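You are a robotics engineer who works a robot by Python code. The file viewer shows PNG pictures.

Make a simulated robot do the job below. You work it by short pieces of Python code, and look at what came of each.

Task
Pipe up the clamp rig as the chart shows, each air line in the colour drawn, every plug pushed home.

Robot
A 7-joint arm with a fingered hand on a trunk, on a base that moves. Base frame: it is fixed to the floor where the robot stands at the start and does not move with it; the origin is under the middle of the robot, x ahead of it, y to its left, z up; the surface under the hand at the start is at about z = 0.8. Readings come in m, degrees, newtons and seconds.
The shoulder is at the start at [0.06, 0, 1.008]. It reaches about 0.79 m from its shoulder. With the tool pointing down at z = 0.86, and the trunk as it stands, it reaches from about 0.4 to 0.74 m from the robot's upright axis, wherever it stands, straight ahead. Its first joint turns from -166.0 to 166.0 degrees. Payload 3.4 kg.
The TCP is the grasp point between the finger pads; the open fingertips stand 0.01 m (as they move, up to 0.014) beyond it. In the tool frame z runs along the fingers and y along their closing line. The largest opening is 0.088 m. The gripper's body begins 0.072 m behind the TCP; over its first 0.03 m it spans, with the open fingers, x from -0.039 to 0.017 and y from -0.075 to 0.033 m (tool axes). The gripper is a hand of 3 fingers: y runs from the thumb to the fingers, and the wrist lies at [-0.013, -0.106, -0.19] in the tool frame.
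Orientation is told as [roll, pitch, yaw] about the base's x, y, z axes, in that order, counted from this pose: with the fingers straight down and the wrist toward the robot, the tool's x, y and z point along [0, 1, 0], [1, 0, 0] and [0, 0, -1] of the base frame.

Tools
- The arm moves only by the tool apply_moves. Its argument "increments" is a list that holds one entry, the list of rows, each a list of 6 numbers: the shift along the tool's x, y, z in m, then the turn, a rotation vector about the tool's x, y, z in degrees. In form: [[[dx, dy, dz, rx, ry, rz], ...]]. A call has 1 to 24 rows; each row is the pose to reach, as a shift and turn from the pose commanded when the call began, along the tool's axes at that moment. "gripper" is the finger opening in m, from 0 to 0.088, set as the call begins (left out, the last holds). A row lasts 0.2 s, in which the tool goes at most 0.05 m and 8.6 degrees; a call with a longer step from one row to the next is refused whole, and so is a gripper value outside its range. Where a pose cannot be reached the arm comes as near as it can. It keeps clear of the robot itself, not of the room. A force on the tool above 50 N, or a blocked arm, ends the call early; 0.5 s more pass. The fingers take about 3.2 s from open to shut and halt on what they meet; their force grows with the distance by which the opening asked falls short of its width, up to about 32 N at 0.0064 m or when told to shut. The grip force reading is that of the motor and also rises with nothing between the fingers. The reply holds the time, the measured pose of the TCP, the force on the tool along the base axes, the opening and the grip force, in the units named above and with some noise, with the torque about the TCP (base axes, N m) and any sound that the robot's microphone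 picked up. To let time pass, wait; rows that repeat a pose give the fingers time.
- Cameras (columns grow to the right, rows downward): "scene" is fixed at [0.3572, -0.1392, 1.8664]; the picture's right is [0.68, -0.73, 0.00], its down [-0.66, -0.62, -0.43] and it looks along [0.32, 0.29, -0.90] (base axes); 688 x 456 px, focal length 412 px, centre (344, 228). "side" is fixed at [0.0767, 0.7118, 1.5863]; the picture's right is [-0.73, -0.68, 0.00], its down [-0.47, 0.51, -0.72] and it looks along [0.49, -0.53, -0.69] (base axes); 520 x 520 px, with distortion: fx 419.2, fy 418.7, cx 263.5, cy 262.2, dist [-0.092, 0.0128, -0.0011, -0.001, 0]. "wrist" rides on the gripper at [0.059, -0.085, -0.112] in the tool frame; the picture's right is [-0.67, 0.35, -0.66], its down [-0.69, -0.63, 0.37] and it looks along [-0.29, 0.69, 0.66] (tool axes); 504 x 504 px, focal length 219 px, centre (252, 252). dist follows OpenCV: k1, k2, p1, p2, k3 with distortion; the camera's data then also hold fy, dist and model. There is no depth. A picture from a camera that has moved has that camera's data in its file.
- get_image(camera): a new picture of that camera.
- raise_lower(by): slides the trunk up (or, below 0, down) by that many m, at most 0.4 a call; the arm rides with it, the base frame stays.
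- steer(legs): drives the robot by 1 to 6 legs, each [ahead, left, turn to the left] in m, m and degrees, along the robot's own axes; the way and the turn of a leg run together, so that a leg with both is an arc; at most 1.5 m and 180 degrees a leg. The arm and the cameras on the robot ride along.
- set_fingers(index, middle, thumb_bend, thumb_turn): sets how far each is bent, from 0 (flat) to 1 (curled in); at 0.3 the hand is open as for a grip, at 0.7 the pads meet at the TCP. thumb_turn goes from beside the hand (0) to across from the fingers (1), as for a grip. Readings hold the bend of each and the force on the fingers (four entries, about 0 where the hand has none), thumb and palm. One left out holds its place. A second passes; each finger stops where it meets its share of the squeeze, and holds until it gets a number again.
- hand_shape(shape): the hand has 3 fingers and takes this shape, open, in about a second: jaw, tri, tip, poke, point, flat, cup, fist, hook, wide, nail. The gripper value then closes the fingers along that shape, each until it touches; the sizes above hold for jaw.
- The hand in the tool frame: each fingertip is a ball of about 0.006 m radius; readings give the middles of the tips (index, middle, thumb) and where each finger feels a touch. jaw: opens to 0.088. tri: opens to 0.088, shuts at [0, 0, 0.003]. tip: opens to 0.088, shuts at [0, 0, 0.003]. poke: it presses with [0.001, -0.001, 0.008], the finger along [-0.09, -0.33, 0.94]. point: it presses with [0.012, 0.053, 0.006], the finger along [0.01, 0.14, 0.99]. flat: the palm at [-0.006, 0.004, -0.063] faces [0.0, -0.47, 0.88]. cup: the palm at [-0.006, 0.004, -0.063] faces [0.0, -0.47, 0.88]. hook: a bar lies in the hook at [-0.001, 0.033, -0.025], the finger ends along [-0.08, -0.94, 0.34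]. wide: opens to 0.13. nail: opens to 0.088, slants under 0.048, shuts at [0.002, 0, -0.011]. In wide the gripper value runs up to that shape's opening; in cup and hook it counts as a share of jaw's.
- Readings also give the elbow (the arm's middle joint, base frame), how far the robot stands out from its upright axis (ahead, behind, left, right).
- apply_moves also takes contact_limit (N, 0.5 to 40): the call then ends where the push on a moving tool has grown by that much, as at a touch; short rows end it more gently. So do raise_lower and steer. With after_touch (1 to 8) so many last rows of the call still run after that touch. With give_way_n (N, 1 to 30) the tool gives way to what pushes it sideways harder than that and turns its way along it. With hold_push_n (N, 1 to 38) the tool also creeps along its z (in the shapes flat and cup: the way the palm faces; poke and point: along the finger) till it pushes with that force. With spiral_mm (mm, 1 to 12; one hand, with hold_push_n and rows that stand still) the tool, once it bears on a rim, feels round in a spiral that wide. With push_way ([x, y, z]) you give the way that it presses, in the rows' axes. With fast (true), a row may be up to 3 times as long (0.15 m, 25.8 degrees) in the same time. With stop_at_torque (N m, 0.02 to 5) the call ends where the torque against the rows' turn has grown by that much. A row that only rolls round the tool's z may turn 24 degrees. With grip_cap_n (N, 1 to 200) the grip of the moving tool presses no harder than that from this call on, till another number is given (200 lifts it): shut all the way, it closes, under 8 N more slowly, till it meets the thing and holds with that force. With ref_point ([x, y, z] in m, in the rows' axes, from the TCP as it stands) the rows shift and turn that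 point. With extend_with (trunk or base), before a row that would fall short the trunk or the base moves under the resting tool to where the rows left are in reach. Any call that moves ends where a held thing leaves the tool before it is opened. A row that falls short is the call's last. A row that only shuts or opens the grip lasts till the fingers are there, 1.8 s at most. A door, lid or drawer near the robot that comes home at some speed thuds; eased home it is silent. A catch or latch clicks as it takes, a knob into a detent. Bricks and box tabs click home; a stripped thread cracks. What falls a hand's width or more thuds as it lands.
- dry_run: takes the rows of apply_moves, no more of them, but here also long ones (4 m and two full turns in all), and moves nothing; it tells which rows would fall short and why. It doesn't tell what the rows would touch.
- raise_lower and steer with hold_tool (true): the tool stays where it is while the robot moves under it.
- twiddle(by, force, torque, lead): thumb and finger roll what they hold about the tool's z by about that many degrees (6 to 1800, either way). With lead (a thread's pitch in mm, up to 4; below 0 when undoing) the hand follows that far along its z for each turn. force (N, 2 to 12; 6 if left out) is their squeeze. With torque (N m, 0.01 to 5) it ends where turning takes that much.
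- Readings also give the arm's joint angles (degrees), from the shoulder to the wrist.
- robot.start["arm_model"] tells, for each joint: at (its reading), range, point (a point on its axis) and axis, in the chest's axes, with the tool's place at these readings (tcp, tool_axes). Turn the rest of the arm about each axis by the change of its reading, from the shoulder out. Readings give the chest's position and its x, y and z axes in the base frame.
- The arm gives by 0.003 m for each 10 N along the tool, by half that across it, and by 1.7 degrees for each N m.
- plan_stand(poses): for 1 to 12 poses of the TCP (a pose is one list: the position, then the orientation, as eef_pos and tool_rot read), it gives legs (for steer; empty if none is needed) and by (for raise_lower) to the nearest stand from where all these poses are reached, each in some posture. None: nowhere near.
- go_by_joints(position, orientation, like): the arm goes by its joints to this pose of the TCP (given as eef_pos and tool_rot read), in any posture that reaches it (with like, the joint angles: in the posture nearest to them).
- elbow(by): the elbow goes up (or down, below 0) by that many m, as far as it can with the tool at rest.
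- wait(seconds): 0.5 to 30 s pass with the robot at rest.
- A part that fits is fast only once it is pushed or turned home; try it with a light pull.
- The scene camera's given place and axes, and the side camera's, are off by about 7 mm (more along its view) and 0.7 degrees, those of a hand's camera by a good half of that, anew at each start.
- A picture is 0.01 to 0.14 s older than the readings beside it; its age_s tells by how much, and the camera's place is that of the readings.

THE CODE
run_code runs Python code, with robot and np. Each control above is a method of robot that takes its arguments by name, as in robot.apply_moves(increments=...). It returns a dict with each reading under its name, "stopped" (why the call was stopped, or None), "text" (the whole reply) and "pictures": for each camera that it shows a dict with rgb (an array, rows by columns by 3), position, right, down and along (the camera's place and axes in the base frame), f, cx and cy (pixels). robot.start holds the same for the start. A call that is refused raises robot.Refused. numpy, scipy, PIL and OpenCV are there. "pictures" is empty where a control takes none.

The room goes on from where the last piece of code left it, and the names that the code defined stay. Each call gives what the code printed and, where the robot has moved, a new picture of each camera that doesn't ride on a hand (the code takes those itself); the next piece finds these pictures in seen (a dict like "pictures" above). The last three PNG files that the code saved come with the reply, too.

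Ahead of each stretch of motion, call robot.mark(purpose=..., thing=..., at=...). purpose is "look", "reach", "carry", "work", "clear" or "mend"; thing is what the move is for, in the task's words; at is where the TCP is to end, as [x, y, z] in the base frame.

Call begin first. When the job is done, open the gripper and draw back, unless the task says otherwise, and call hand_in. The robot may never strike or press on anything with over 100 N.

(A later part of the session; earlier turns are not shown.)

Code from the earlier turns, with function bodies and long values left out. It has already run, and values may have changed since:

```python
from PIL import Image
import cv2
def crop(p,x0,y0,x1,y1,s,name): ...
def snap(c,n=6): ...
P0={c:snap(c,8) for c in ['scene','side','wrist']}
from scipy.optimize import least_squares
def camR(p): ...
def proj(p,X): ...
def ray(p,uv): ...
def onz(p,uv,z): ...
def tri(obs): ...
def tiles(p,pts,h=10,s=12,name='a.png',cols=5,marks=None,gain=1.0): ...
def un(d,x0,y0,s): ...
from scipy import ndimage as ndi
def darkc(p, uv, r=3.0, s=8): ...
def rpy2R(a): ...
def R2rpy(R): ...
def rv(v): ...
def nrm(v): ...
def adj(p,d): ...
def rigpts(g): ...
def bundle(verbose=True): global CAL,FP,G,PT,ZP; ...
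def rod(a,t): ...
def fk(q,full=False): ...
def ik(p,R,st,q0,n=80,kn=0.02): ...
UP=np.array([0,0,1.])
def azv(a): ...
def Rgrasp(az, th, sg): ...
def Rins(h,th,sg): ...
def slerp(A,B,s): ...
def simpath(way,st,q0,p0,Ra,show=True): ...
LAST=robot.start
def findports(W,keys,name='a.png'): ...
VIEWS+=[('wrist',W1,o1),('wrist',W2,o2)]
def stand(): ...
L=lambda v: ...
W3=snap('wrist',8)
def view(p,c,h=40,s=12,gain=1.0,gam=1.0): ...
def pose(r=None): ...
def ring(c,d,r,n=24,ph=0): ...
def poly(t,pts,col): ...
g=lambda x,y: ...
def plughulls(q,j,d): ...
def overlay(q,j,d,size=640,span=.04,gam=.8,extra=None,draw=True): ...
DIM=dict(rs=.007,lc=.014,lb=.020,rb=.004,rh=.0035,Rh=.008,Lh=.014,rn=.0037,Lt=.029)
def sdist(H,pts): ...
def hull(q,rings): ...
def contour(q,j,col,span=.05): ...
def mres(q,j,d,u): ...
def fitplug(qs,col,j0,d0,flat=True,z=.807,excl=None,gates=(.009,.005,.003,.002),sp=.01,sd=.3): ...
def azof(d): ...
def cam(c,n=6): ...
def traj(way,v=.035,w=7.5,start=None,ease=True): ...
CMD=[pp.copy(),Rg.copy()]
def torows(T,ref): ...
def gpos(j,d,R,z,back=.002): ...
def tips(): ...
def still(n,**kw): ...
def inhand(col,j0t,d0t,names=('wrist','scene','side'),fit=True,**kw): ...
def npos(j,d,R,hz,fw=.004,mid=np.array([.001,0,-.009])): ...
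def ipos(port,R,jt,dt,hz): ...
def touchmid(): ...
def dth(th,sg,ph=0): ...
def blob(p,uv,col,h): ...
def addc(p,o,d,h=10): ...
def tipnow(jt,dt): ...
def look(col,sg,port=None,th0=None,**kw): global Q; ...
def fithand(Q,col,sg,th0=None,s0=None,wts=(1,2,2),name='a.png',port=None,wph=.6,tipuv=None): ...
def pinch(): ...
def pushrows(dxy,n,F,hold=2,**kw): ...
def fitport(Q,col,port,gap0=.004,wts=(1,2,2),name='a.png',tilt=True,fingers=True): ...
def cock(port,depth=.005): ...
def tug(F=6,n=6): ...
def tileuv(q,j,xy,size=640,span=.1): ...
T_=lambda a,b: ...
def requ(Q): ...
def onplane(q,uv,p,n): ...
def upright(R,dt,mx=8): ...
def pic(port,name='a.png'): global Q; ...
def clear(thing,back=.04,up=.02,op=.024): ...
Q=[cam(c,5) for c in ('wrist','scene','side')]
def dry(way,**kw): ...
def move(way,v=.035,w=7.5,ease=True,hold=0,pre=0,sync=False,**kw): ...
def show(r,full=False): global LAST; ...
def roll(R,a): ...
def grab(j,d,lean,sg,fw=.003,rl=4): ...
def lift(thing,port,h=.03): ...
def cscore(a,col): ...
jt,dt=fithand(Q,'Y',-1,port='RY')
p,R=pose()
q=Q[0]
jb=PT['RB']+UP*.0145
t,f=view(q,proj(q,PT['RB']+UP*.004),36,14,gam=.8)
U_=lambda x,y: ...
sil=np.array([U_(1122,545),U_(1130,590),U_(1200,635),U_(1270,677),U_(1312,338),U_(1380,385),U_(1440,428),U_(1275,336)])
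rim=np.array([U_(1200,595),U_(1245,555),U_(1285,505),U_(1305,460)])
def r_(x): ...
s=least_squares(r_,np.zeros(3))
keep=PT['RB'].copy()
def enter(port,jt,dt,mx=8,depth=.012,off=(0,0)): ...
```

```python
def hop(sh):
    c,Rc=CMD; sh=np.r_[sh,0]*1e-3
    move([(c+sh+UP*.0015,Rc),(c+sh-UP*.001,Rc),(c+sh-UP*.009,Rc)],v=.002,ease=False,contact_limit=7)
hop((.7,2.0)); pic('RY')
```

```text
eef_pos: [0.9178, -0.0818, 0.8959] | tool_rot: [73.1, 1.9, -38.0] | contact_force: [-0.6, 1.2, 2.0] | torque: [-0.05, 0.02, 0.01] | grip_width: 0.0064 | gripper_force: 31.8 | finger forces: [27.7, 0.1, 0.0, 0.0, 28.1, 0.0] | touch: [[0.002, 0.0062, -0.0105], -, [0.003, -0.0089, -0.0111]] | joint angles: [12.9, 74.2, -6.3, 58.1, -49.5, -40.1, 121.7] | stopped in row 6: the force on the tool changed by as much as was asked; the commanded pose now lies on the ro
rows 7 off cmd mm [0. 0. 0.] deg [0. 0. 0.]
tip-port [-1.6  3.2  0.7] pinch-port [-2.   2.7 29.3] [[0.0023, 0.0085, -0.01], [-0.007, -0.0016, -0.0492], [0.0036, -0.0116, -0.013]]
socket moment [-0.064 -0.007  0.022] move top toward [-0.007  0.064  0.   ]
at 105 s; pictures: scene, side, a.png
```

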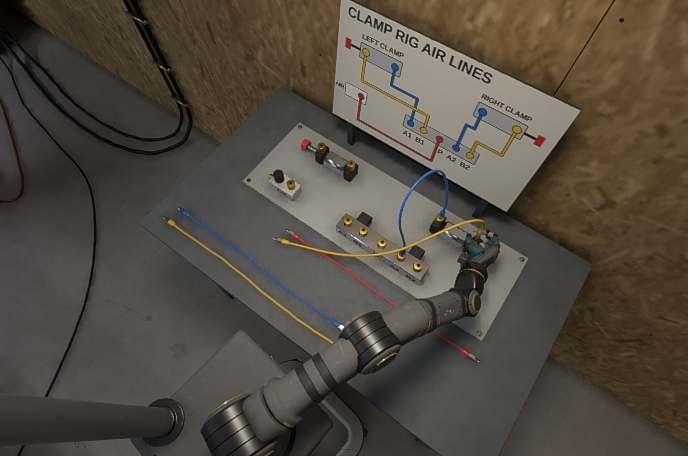

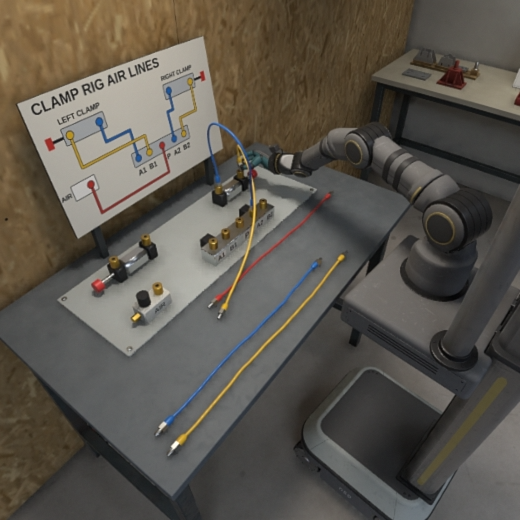

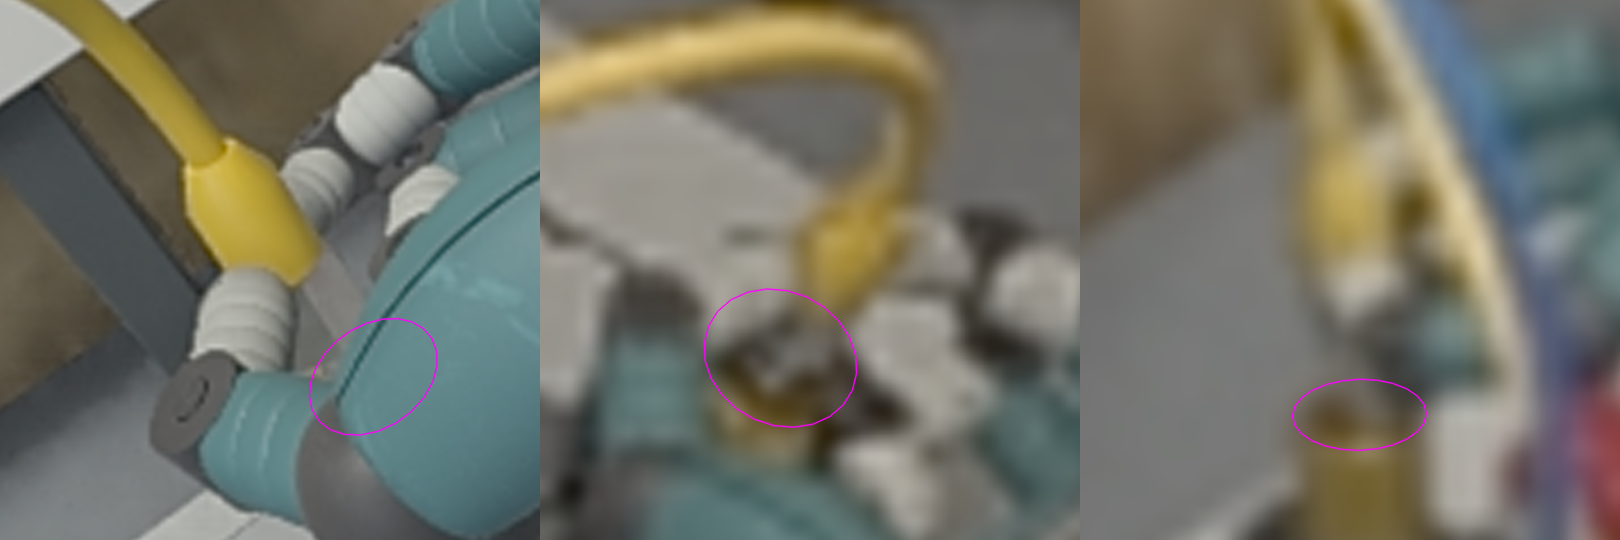

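```python
Q=[cam(c,n) for c,n in (('wrist',5),('scene',16),('side',16))]
jt,dt=fithand(Q,'Y',-1,port='RY',name='b.png'); print((tipnow(jt,dt)-PT['RY'])*1000); p,R=pose()
def cmpport(port,name='a.png'):
    rows=[]
    for c,q in zip(('scene','side'),Q[1:]):
        cc_=proj(q,PT[port]+UP*.01); T=[]
        for k,im in enumerate((P0[c],q,q)):
            t,f=view(im,cc_,12,20,gam=.8); cv2.drawMarker(t,tuple(f(proj(q,PT[port])).astype(int)),(255,0,255),0,10)
            if k==2:
                for H in plughulls(q,p+R@jt,R@dt): poly(t,f(H),(0,255,0))
            T.append(t)
        rows.append(np.hstack(T))
    Image.fromarray(np.vstack(rows)).save(name)
cmpport('RY')
Image.fromarray(overlay(Q[0],PT['RB']+UP*.0145,-UP,600,span=.03,extra=[ring(PT['RB']-UP*.001,UP,.0115),ring(PT['RB']-UP*.022,UP,.0115)])).save('c.png')
```

```text
hand fit [-0.1  0.2  0.3 11.  -5.1  0.3  0.  -0.2 -0.  -0.9 -0.5 -0.7] perp 0.2 n [115, 8, 13] rms 0.34 d [-0.1587 -0.0065 -0.9873] tip [ 0.9059 -0.0895  0.8734]
[-6.6393  2.1424  0.5932]
at 105 s; pictures: b.png, a.png, c.png
```

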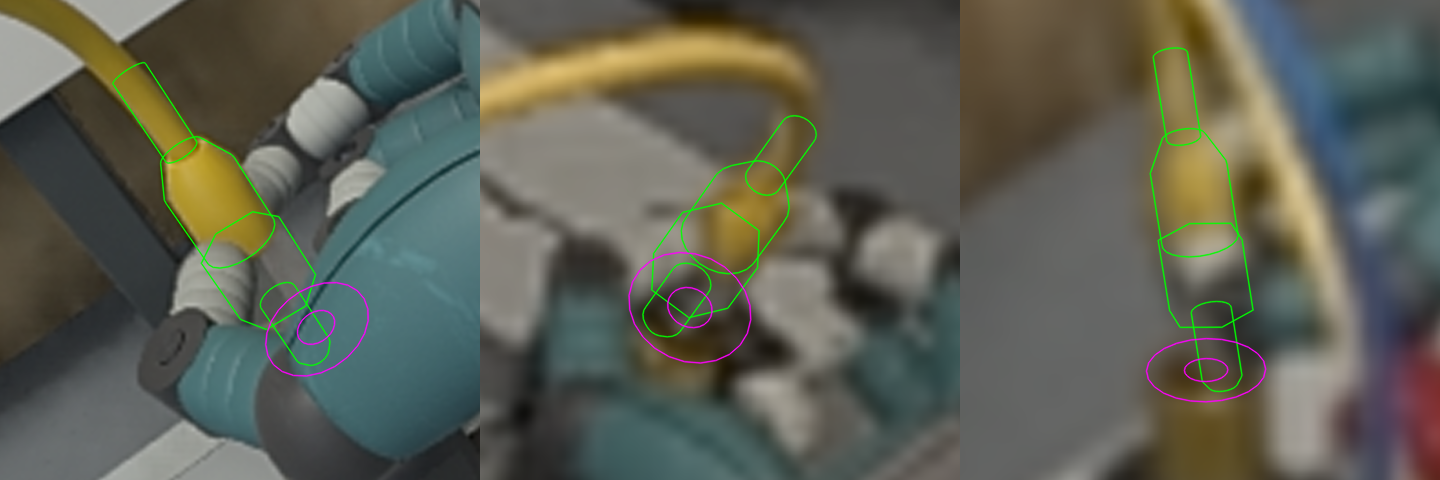

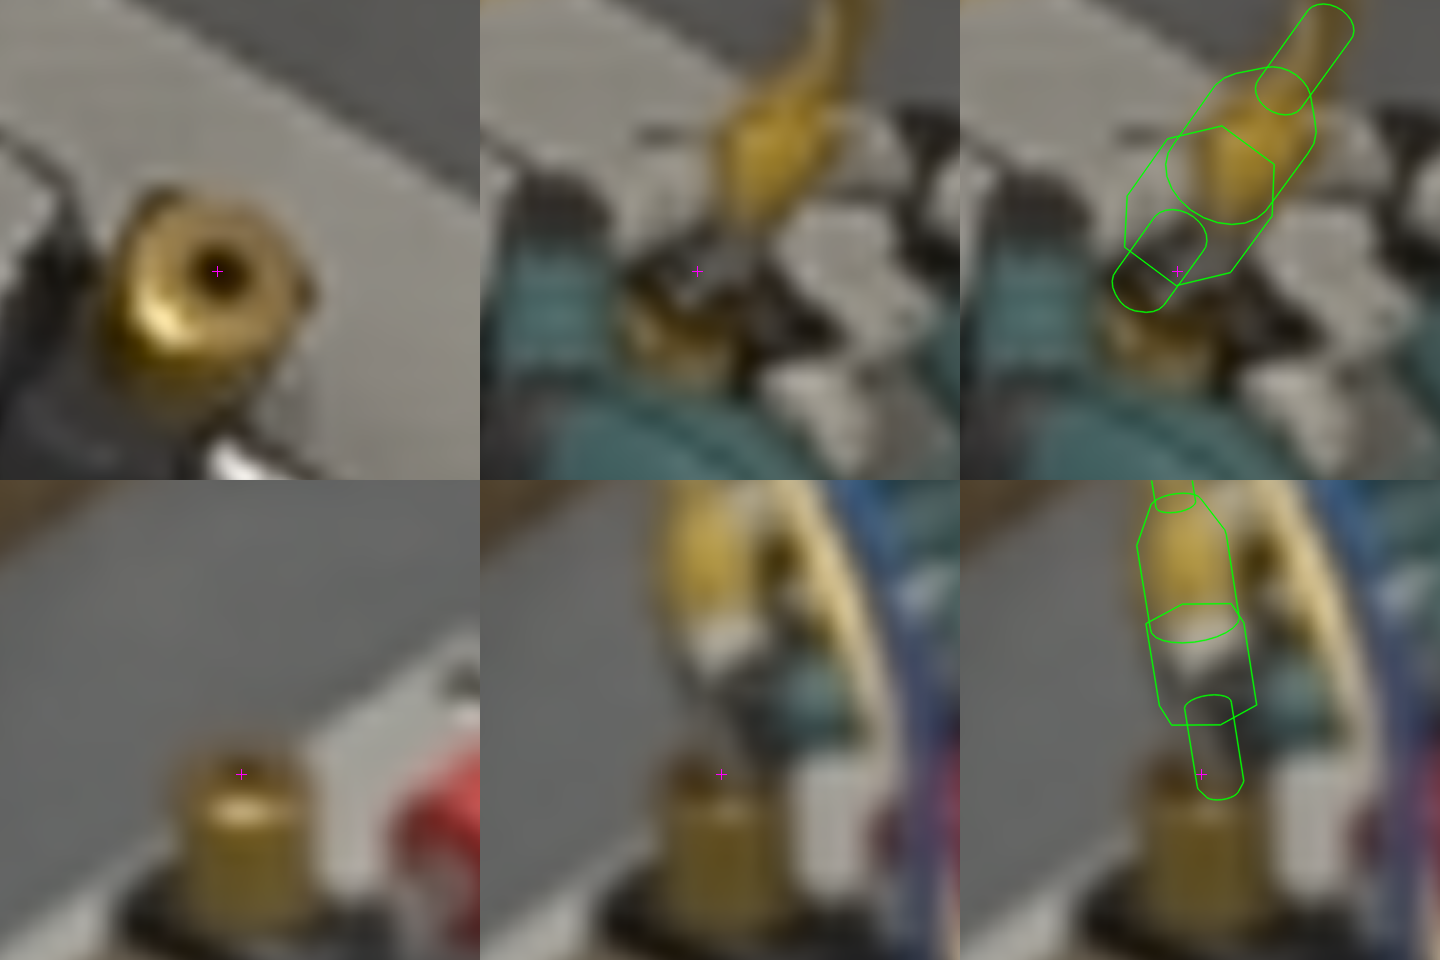

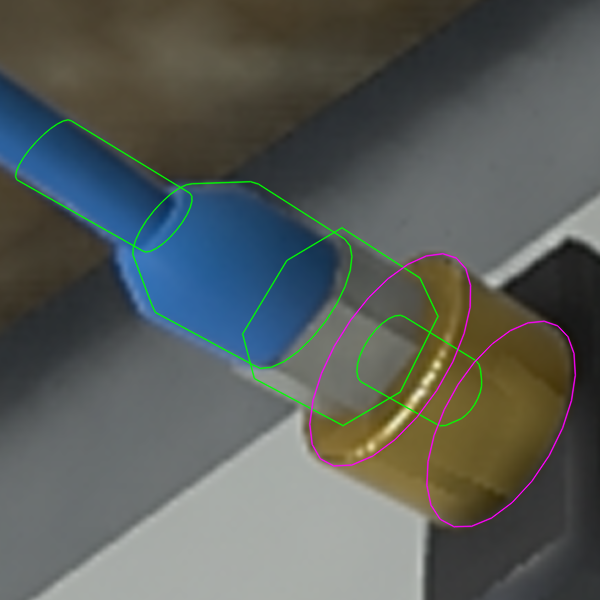

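```python
p,R=pose(); Rn=upright(R,dt,4); o=np.array([-.002,.0013,0])
move([(ipos('RY',Rn,jt,dt,.0045)+o,Rn)],v=.002,w=2,ease=False); print(LAST['fingertips'])
Q=[cam(c,n) for c,n in (('wrist',5),('scene',12),('side',12))]
jt,dt=fithand(Q,'Y',-1,port='RY',name='b.png'); print((tipnow(jt,dt)-PT['RY'])*1000); p,R=pose(); cmpport('RY')
```

```text
eef_pos: [0.9225, -0.0823, 0.8991] | tool_rot: [75.7, -1.0, -38.2] | contact_force: [-0.3, -0.1, -0.2] | torque: [0.03, 0.0, 0.02] | grip_width: 0.0062 | gripper_force: 31.8 | finger forces: [27.9, 0.0, 0.1, 0.0, 27.9, 0.0] | touch: [[0.001, 0.0063, -0.0089], -, [-0.0008, -0.007, -0.0119]] | joint angles: [13.6, 75.9, -5.3, 56.5, -45.8, -42.7, 117.4]
rows 3 off cmd mm [ 1.7  0.4 -1.5] deg [ 0.1  0.1 -0.2]
[[0.0023, 0.0085, -0.01], [-0.007, -0.0016, -0.0492], [-0.0023, -0.0094, -0.0132]]
hand fit [ 1.2 -0.3 -0.2 15.1 11.9  0.   0.   0.   0.  -1.5  0.   0. ] perp 0.5 n [67, 0, 0] rms 0.41 d [ 0.1833 -0.1274 -0.9748] tip [ 0.9202 -0.094   0.8748]
[ 7.6846 -2.3357  2.047 ]
at 106 s; pictures: scene, side, b.png, a.png
```

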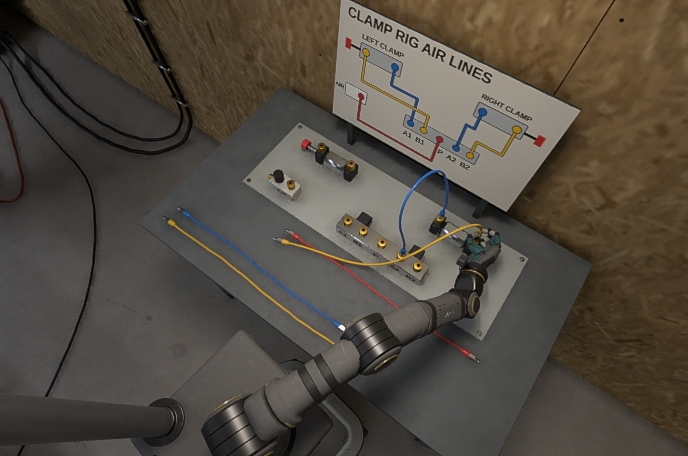

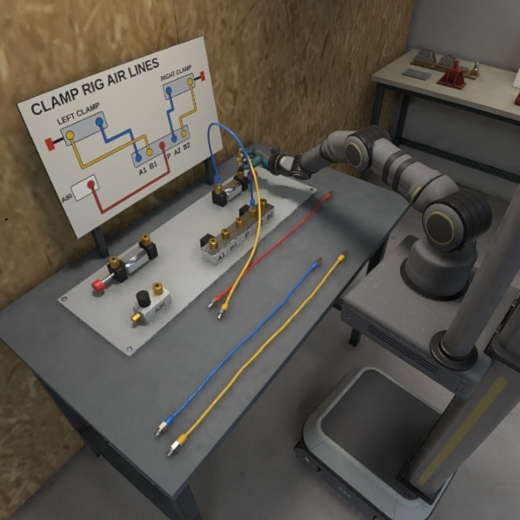

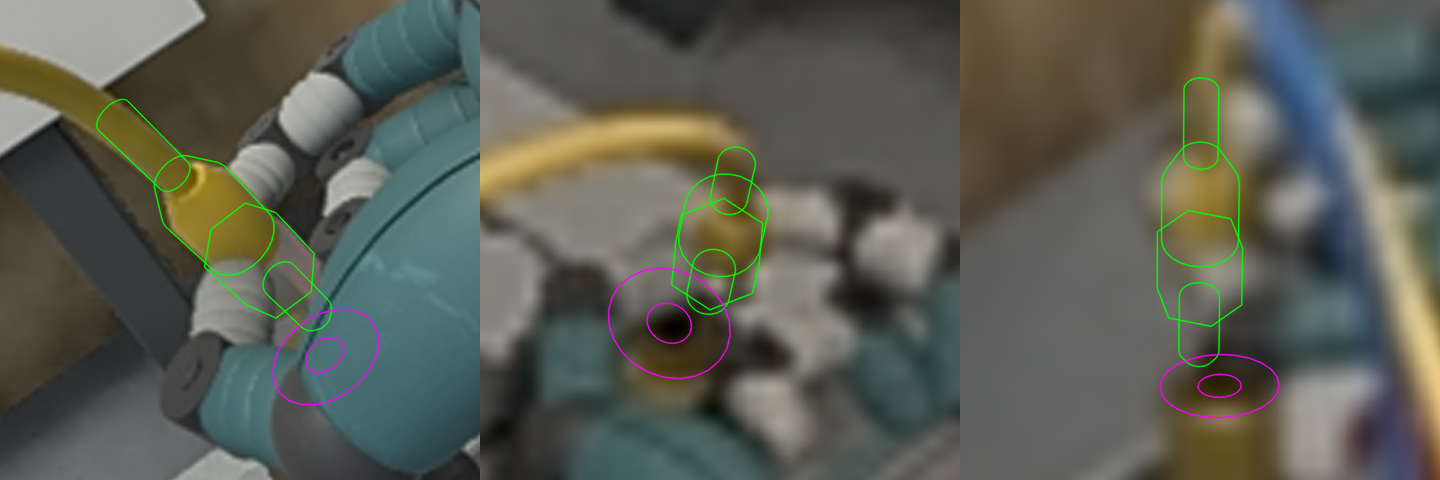

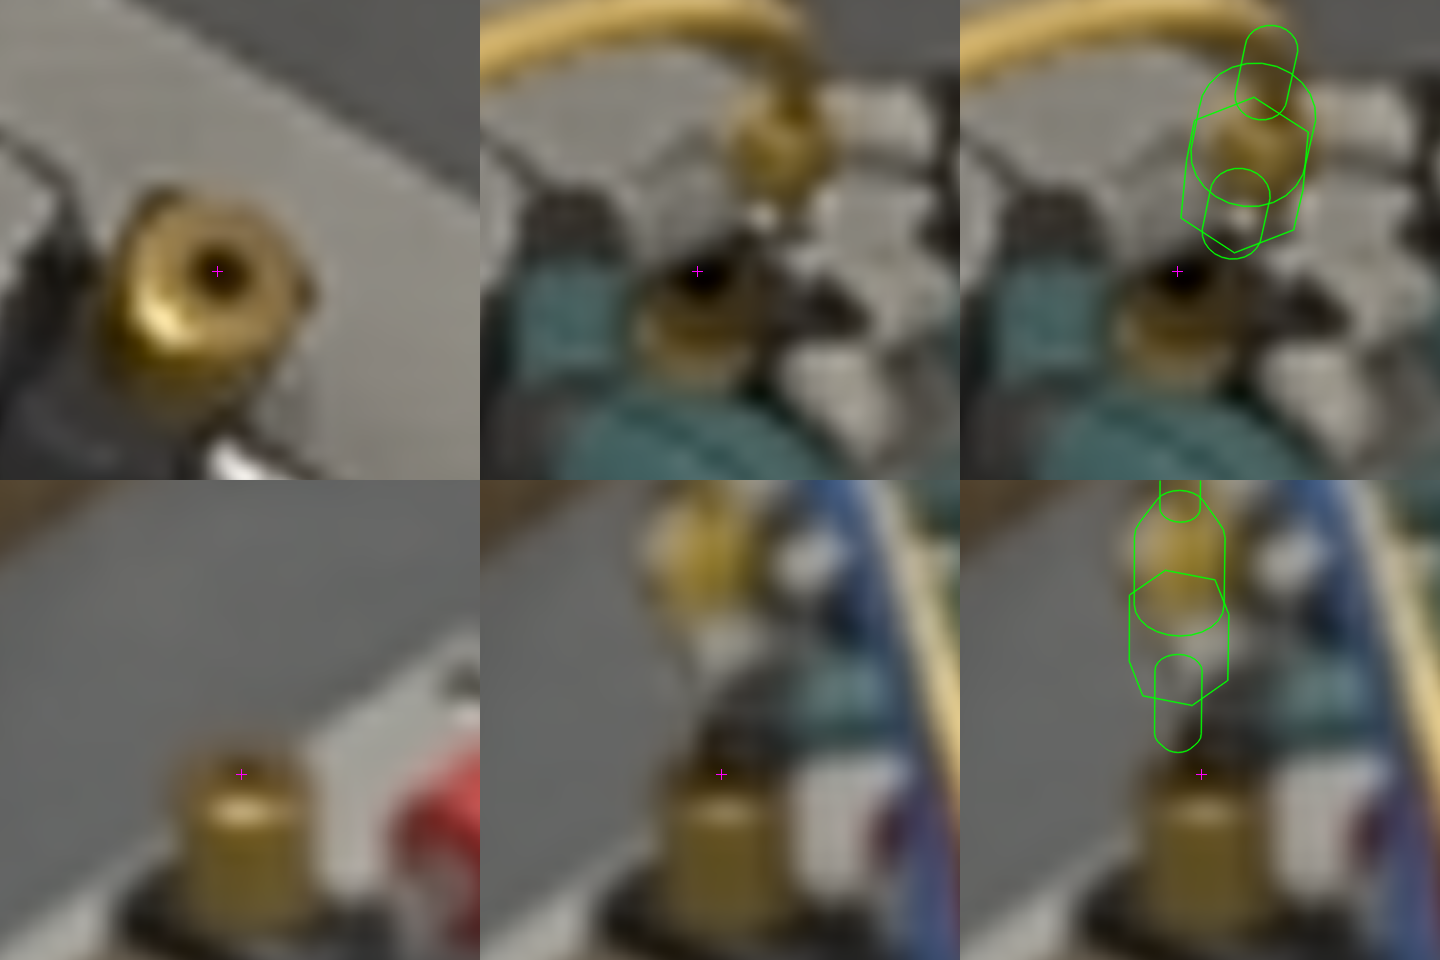

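```python
def resample(H,step=1.):
    Hc=np.vstack([H,H[:1]]); c=np.r_[0,np.cumsum(np.linalg.norm(np.diff(Hc,axis=0),axis=1))]; t=np.arange(0,c[-1],step)
    f=lambda t:np.c_[np.interp(t%c[-1],c,Hc[:,0]),np.interp(t%c[-1],c,Hc[:,1])]
    u=f(t); g=f(t+.7)-f(t-.7); n=np.c_[g[:,1],-g[:,0]]; n/=np.linalg.norm(n,axis=1)[:,None]
    n*=np.sign(((u-H.mean(0))*n).sum(1))[:,None]; return u,n
def edgepts(q,u,n,rad,thr=5):
    ts=np.arange(-rad-1,rad+1.01,.125); P_=u[:,None]+n[:,None]*ts[None,:,None]; tg=np.c_[-n[:,1],n[:,0]][:,None]
    V=sum(np.stack([ndi.map_coordinates(q['rgb'][...,c],[(P_+tg*k)[...,1]-.5,(P_+tg*k)[...,0]-.5],order=1) for c in range(3)],-1) for k in (-.7,0,.7))/3
    G=ndi.gaussian_filter1d(V,4.5,axis=1,order=1)*8; m=G.mean(-1,keepdims=True); g=np.sqrt(m[...,0]**2+2*((G-m)**2).sum(-1))
    g[:,abs(ts)>rad]=0; i=(g*np.exp(-.5*(ts/(1.5*rad))**2)).argmax(1); k=np.arange(len(u)); ok=(g[k,i]>thr)&(abs(ts[i])<rad-.1)
    return P_[k,i][ok]
def handmask(q,u,held=True):
    a=q['rgb']; teal=(a[...,1]>a[...,0]*1.3+3)&(a[...,2]<a[...,1]*1.42)&(a[...,2]>a[...,1]*.9); teal=ndi.binary_dilation(ndi.binary_opening(teal,iterations=3),iterations=3)
    m=teal[np.clip(u[:,1].astype(int),0,503),np.clip(u[:,0].astype(int),0,503)]
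    if held:
        p,R=pose(); f=np.array(LAST['fingertips'][2]); X=p+R@f; Y=p+R@(f+[0,-.022,-.011])
        m|=sdist(hull(q,[ring(X,nrm(X-q['position']),.0062),ring(Y,nrm(Y-q['position']),.008)]),u)<1.5
    return m
def parts(q,j,d):
    H=plughulls(q,j,d); return H,hull(q,[ring(j-d*.018,d,DIM['rh']),ring(j-d*.04,d,DIM['rh'])])
def getedges(q,j,d,rad,held=True):
    H,Hh=parts(q,j,d); E=[]; c=proj(q,j); front=(q['position']-j)@d>0
    u,n=resample(H[0]); k=(sdist(H[1],u)>1.5)&~handmask(q,u,held)
    if front: k&=sdist(H[2],u)>1.5
    E.append(edgepts(q,u[k],n[k],rad))
    u,n=resample(Hh); ax=proj(q,j-d*.027)-c; k=(sdist(H[0],u)>1.5)&((u-c)@ax<ax@ax)&~handmask(q,u,held); E.append(edgepts(q,u[k],n[k],rad))
    u,n=resample(H[3]); k=(sdist(H[2],u)>2)&~handmask(q,u,held); E.append(edgepts(q,u[k],n[k],rad))
    return E
def eres(q,j,d,E):
    H,Hh=parts(q,j,d); return np.concatenate([sdist(h,e) if len(e) else [] for h,e in zip((H[0],Hh,H[3]),E)])
def edraw(q,j,d,E,size=700,span=.04,extra=None):
    t=overlay(q,j,d,size,span,extra=extra); c=proj(q,j); a=tileuv(q,j,(0,0),size,span); s=size/2/(c-a)[0]
    for e in np.vstack(E): cv2.circle(t,tuple(((e-a)*s).astype(int)),2,(255,0,0),-1)
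    return t
# calibrate the dimensions on flat plugs
S=[(adj(W3,CAL['wrist']),np.array([.5138,.0237,.8075]),-83.),(adj(W3,CAL['wrist']),np.array([.608,.0284,.8075]),-78.),(adj(VIEWS[7][1],CAL['wrist']),np.array([.6135,.2915,.8075]),96.)]
jr,dr_=fitplug([S[2][0]],'R',S[2][1],azv(96),z=.8075); S[2]=(S[2][0],jr,azof(dr_))
ks=['rs','lc','lb','rb','rh','rn','Lt']; x=np.r_[[DIM[k]*1e3 for k in ks],np.ravel([[j_[0]*1e3,j_[1]*1e3,a] for _,j_,a in S])]
JD=lambda x,i:(np.r_[x[7+3*i:9+3*i]*1e-3,.8075],azv(x[9+3*i]))
for rad in (3,2,1.5):
    EE=[getedges(S[i][0],*JD(x,i),rad,False) for i in range(3)]
    def r_(x):
        DIM.update(dict(zip(ks,x[:7]*1e-3))); return np.concatenate([eres(S[i][0],*JD(x,i),EE[i]) for i in range(3)])
    s=least_squares(r_,x,loss='soft_l1',f_scale=.3); x=s.x; r_(x)
print(x.round(2),np.sqrt(np.mean(s.fun**2)))
Image.fromarray(np.hstack([edraw(S[i][0],*JD(x,i),EE[i],540,sp) for i,sp in enumerate((.02,.03,.03))])).save('a.png')
```

```text
fit [0.612  0.2916 0.8075] az 94.7 el 0.0 n [207] rms 0.59
[  6.92  13.95  20.23   3.88   3.     3.56  28.29 513.71  23.61 -83.89 608.43  27.96 -78.34 612.19 291.47  94.81] 0.37485215856463205
at 106 s; pictures: a.png
```

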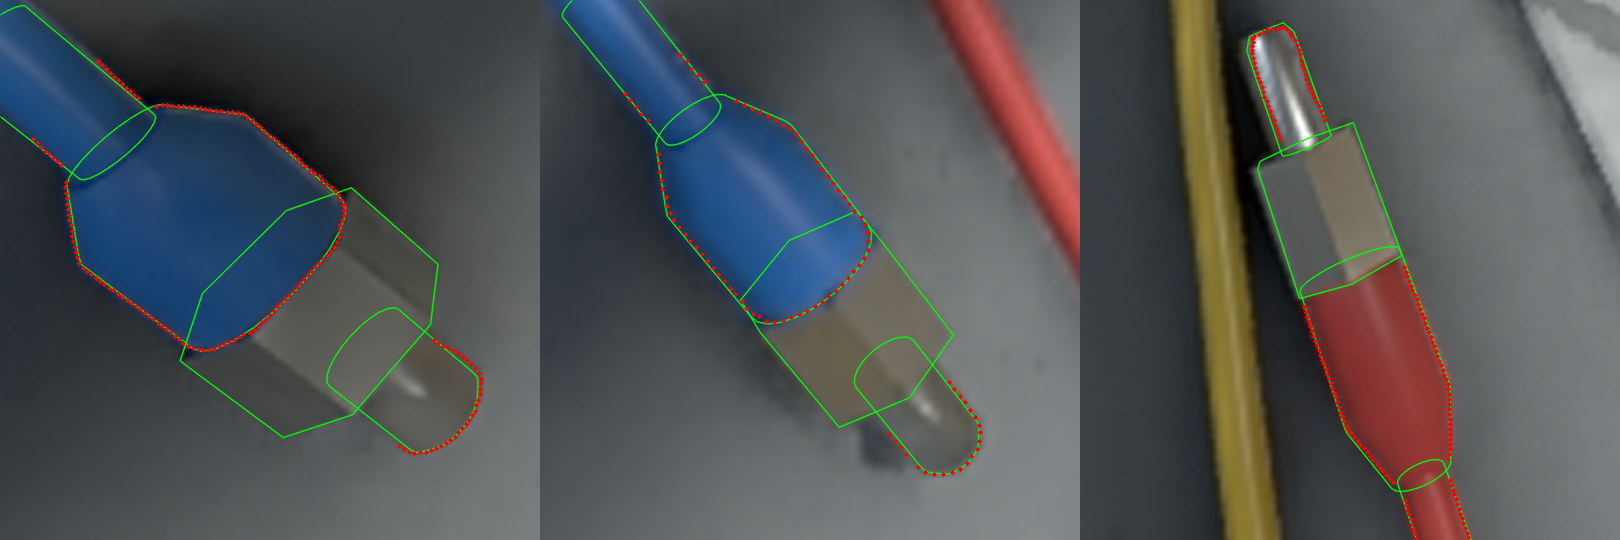

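```python
def efit(q,sg,x0,name='a.png',port=None,rads=(4,3,2,1.5),wph=1.):
    p,R=pose(); ft=np.array(LAST['fingertips']); m=(ft[0]+ft[2])/2; ln=nrm(ft[0]-ft[2])
    def un_(x):
        dt=dth(x[3],sg,x[4]); jt=m-dt*x[0]*1e-3+np.array([0,x[1]*1e-3,0])+np.cross(dt,[0,1,0])*x[2]*1e-3; return jt,dt
    W_=lambda x:(p+R@un_(x)[0],R@un_(x)[1])
    best=None
    for ds,dth_ in ((0,0),(0,-7),(0,7),(-2.5,0),(2.5,0)):
        x=np.array([x0[0]+ds,0,0,x0[1]+dth_,0.]); x[4]=-np.degrees(dth(x[3],sg)@ln)
        for rad in rads:
            E=getedges(q,*W_(x),rad)
            s=least_squares(lambda x:np.r_[eres(q,*W_(x),E),np.repeat(x[1:3]*.3,16),np.repeat(np.degrees(un_(x)[1]@ln)*.04*wph,16)],x,loss='soft_l1',f_scale=.3); x=s.x
        sc=(abs(s.fun)<.5).sum()
        if best is None or sc>best[0]: best=(sc,x,E,s)
    _,x,E,s=best; jt,dt=un_(x)
    print('efit',x.round(1),'perp %.1f'%np.degrees(dt@ln),[len(e) for e in E],'med %.2f'%np.median(abs(s.fun[:-48])),'d',R@dt, ('tip-port',((tipnow(jt,dt)-PT[port])*1000).round(1)) if port else '')
    if name: Image.fromarray(edraw(q,*W_(x),E,800,.045,extra=[ring(PT[port],UP,.0112)] if port else None)).save(name)
    return jt,dt
def portoff(q,port,name=None,rads=(5,3,2,1.5),plugged=False):
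    # apparent shift of a port in this wrist picture (no shift along the view)
    v=nrm(PT[port]-q['position']); a=nrm(np.cross(UP,v)); b=np.cross(v,a); x=np.zeros(2); C=lambda x:PT[port]+(a*x[0]+b*x[1])*1e-3
    HH=lambda c:hull(q,[ring(c,UP,.0102,48),ring(c-UP*.001,UP,.0112,48),ring(c-UP*.0215,UP,.0112,48)])
    for rad in rads:
        u,n=resample(HH(C(x))); k=~handmask(q,u)&(u>6).all(1)&(u<498).all(1)
        if plugged: k&=sdist(plughulls(q,C(x)+UP*.014,-UP)[2],u)>3
        E=edgepts(q,u[k],n[k],rad); s=least_squares(lambda x:np.r_[sdist(HH(C(x)),E),x*.05],x,loss='soft_l1',f_scale=.3); x=s.x
    print(port,'seen shifted by mm',((C(x)-PT[port])*1000).round(1),'lateral %.1f along'%x[0],a.round(2),'up %.1f'%x[1],len(E),'med %.2f'%np.median(abs(s.fun)))
    if name:
        t,f=view(q,proj(q,C(x)-UP*.01),45,6,gam=.8); poly(t,f(HH(C(x))),(0,255,0))
        for e in E: cv2.circle(t,tuple(f(e).astype(int)),1,(255,0,0),-1)
        Image.fromarray(t).save(name)
    return C(x)-PT[port]
efit(Q[0],-1,(1,18),name=None,port='RY',wph=0)
jt,dt=efit(Q[0],-1,(1,18),port='RY'); portoff(Q[0],'RB','b.png',plugged=True); p,R=pose(); cmpport('RY','c.png')
```

```text
efit [-0.4 -0.2  0.1 16.8 13.7] perp 2.6 [60, 10, 0] med 0.13 d [ 0.2251 -0.1231 -0.9665] ('tip-port', array([ 8.9, -2.6,  1.4]))
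efit [-0.5 -0.2  0.  16.2 13.1] perp 1.9 [61, 10, 0] med 0.13 d [ 0.2117 -0.1258 -0.9692] ('tip-port', array([ 8.6, -2.7,  1.2]))
RB seen shifted by mm [-1.3  0.9 -0.3] lateral 1.5 along [-0.74  0.67  0.  ] up -0.4 113 med 0.24
at 106 s; pictures: a.png, b.png, c.png
```

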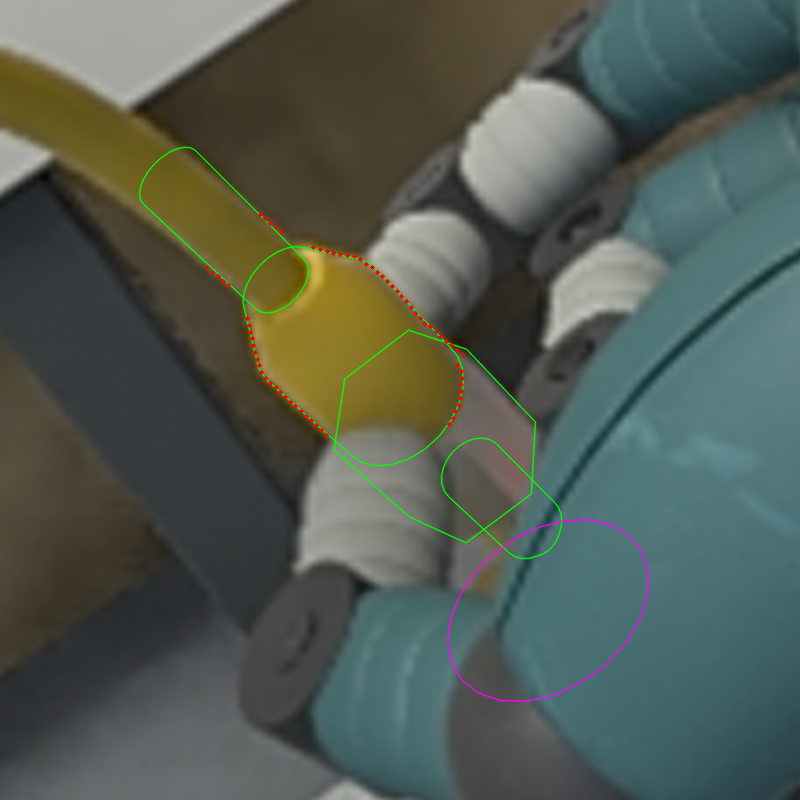

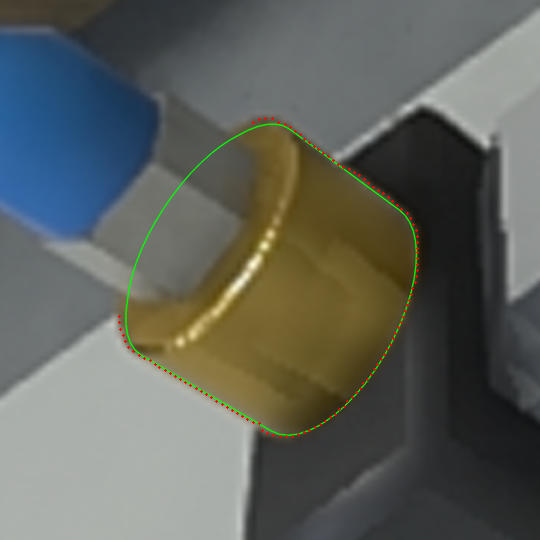

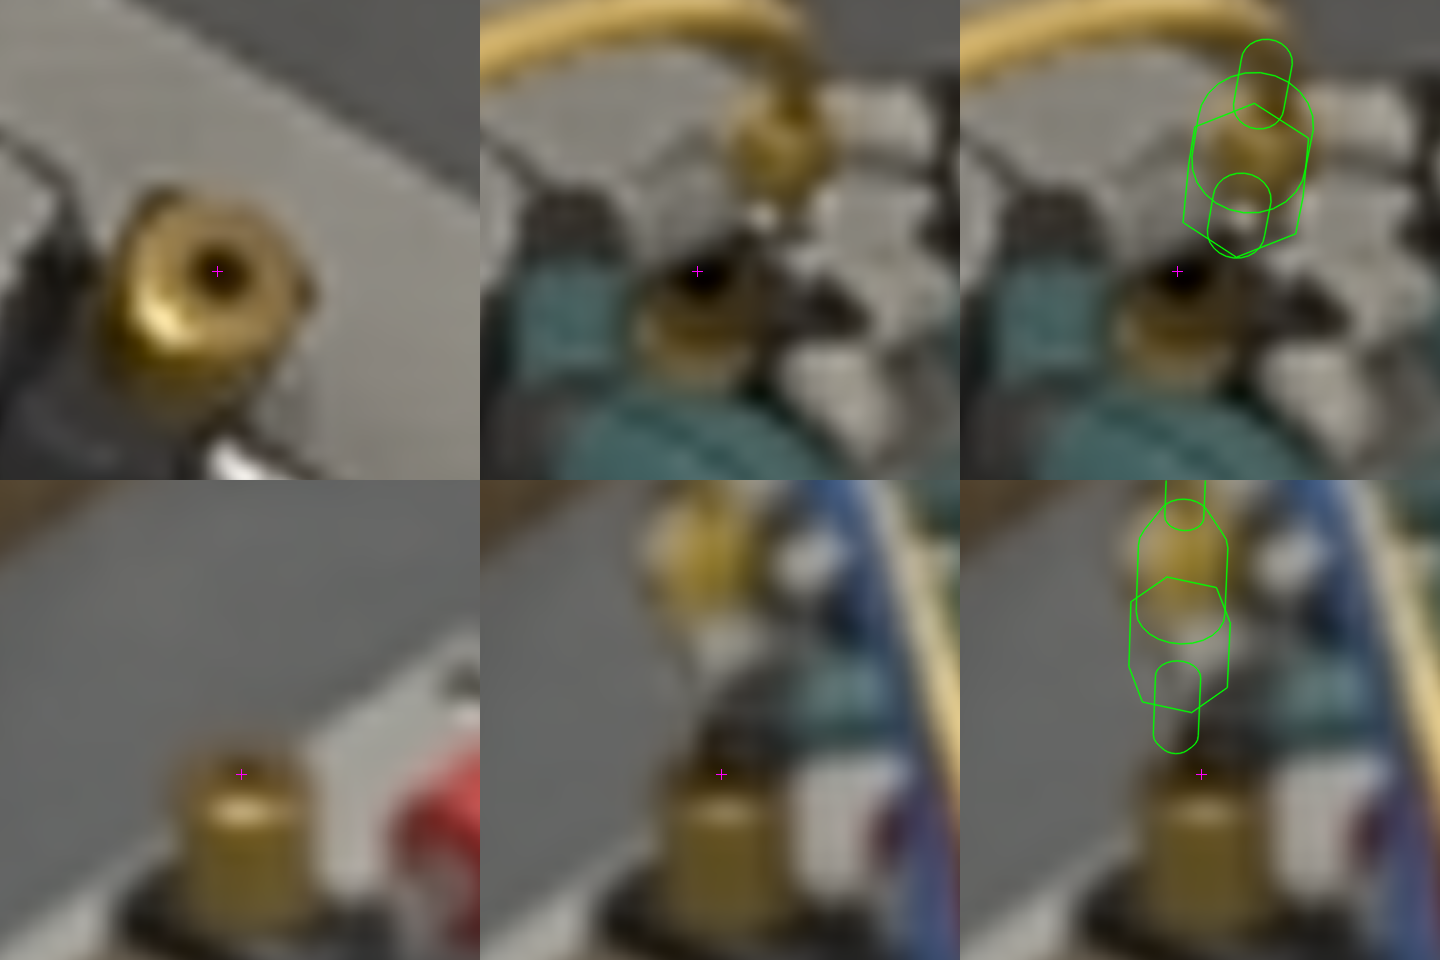

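```python
o=np.array([-.0012,.0009,0]); p,R=pose(); e=p-CMD[0]; Rn=upright(R,dt,9); pe=ipos('RY',Rn,jt,dt,.005)+o
move([(CMD[0]*.6+pe*.4+UP*.003,slerp(CMD[1],Rn,.4)),(pe,Rn)],v=.003,w=2.5)
Q=[cam(c,n) for c,n in (('wrist',5),('scene',8),('side',8))]; print(LAST['fingertips'])
jt,dt=efit(Q[0],-1,(0,16),port='RY'); portoff(Q[0],'RB',plugged=True); p,R=pose(); cmpport('RY','c.png')
```

```text
eef_pos: [0.9178, -0.0811, 0.9018] | tool_rot: [74.3, 7.6, -38.7] | contact_force: [-0.2, 0.1, 0.0] | torque: [0.03, -0.06, -0.03] | grip_width: 0.0072 | gripper_force: 31.9 | finger forces: [27.9, 0.1, 0.0, 0.0, 28.0, 0.1] | touch: [[0.0004, 0.0064, -0.0098], -, [0.0014, -0.0079, -0.0116]] | joint angles: [13.3, 71.8, -5.5, 59.7, -54.1, -38.1, 130.2]
rows 6 off cmd mm [ 1.7 -0.3 -1.5] deg [-0.4 -0.1 -0.4]
[[0.0023, 0.0085, -0.01], [-0.007, -0.0016, -0.0492], [0.0013, -0.0108, -0.0129]]
efit [ 1.7 -0.9 -1.4 14.7 -1.4] perp -2.1 [66, 13, 0] med 0.13 d [-0.1336  0.0842 -0.9875] ('tip-port', array([-5.1,  6.6,  7.8]))
RB seen shifted by mm [-0.2  0.8  0.6] lateral 0.7 along [-0.77  0.63  0.  ] up 0.8 99 med 0.25
at 108 s; pictures: scene, side, a.png, c.png
```

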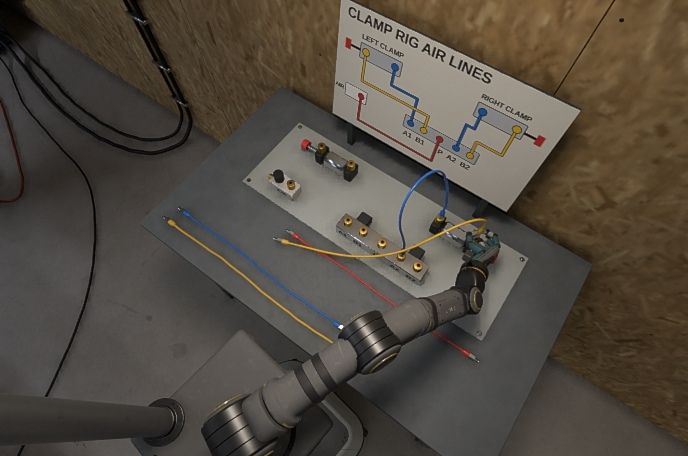

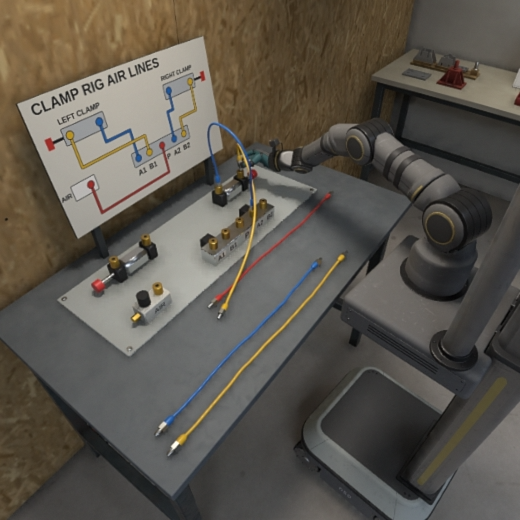

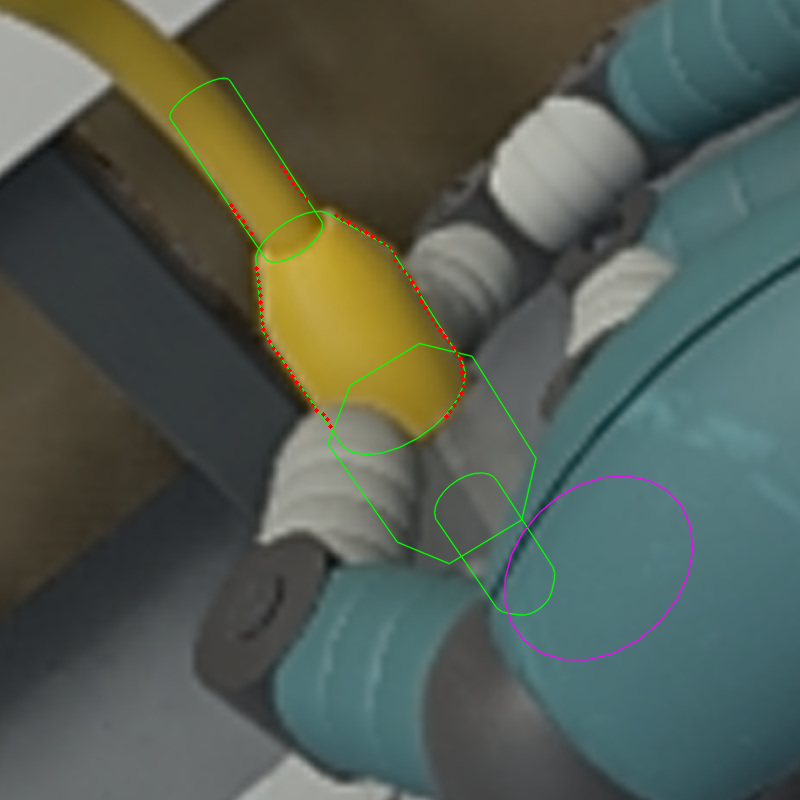

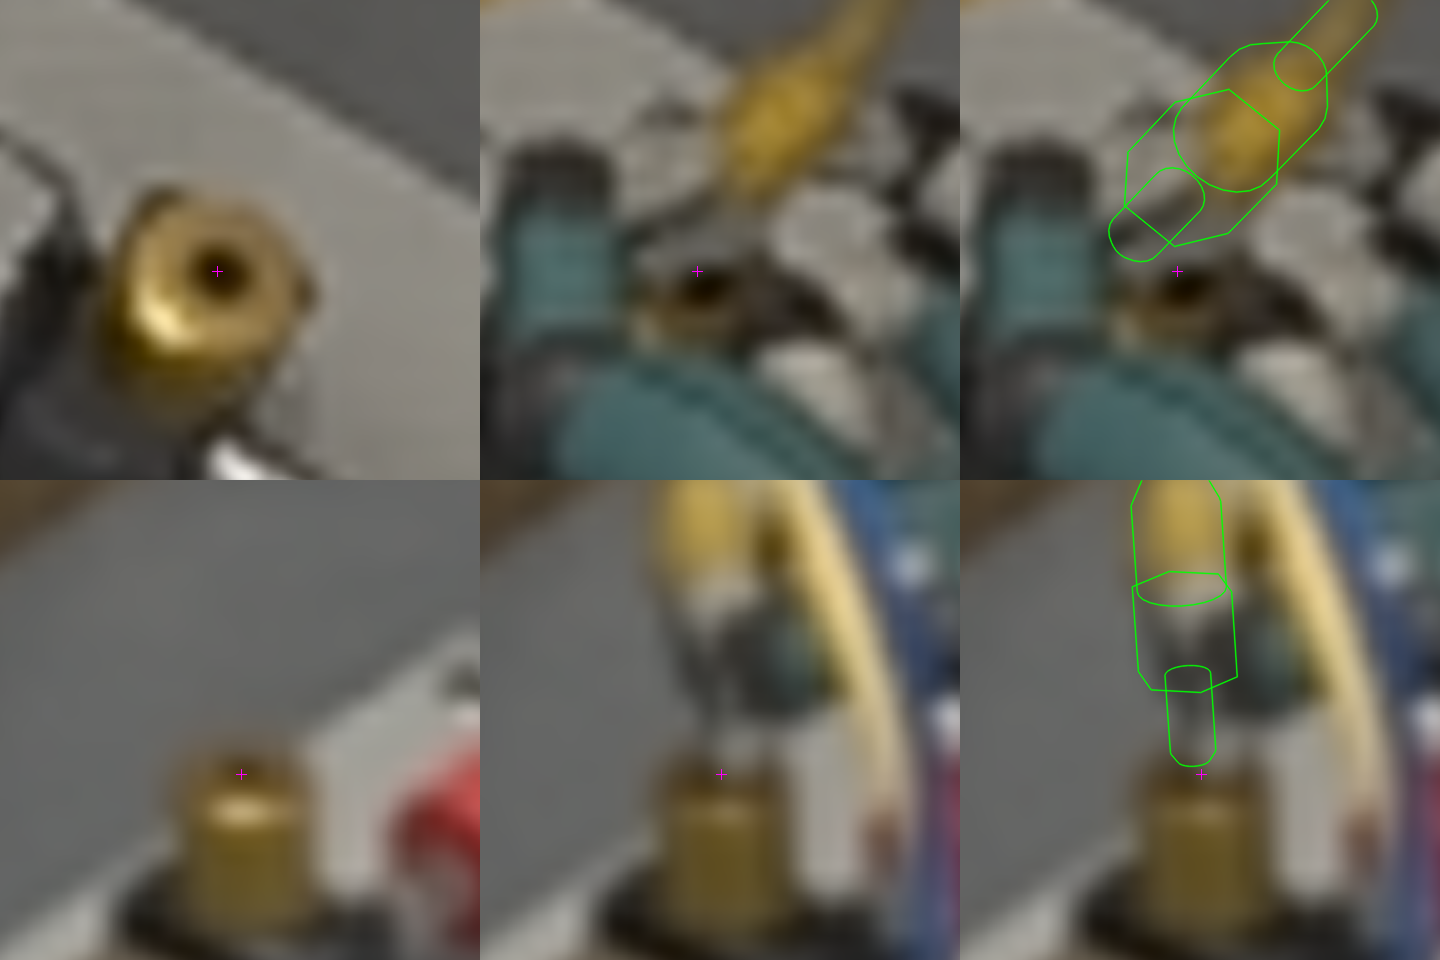

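```python
o=np.array([-.0009,.0009,0]); p,R=pose(); e=p-CMD[0]; Rn=upright(R,dt,6); pe=ipos('RY',Rn,jt,dt,.0055)+o-e*.7
move([(pe,Rn)],v=.002,w=1.5)
Q=[cam(c,n) for c,n in (('wrist',5),('scene',8),('side',8))]; print(LAST['fingertips'])
jt,dt=efit(Q[0],-1,(1,15),port='RY'); portoff(Q[0],'RB',plugged=True); p,R=pose(); cmpport('RY','a.png')
```

```text
eef_pos: [0.9207, -0.0859, 0.9009] | tool_rot: [75.0, 1.5, -39.2] | contact_force: [0.1, 0.7, -0.7] | torque: [-0.01, -0.03, -0.02] | grip_width: 0.0075 | gripper_force: 31.9 | finger forces: [26.5, 0.0, 0.1, 0.1, 26.6, 0.0] | touch: [[0.0017, 0.0051, -0.0096], -, [0.0038, -0.0091, -0.0106]] | joint angles: [13.6, 74.3, -5.1, 58.2, -47.0, -40.9, 119.6]
rows 7 off cmd mm [ 1.7 -0.6 -0.2] deg [-0.1 -0.1 -0.6]
[[0.0034, 0.0077, -0.0116], [-0.007, -0.0016, -0.0492], [0.0031, -0.0122, -0.0127]]
efit [-1.   0.4 -0.6 15.8 -3.4] perp -3.4 [67, 15, 0] med 0.15 d [-0.0584  0.0648 -0.9962] ('tip-port', array([-1.3,  0.8,  5.3]))
RB seen shifted by mm [ 0.2 -0.   0.1] lateral -0.2 along [-0.76  0.65  0.  ] up 0.2 110 med 0.24
at 110 s; pictures: scene, side, a.png
```

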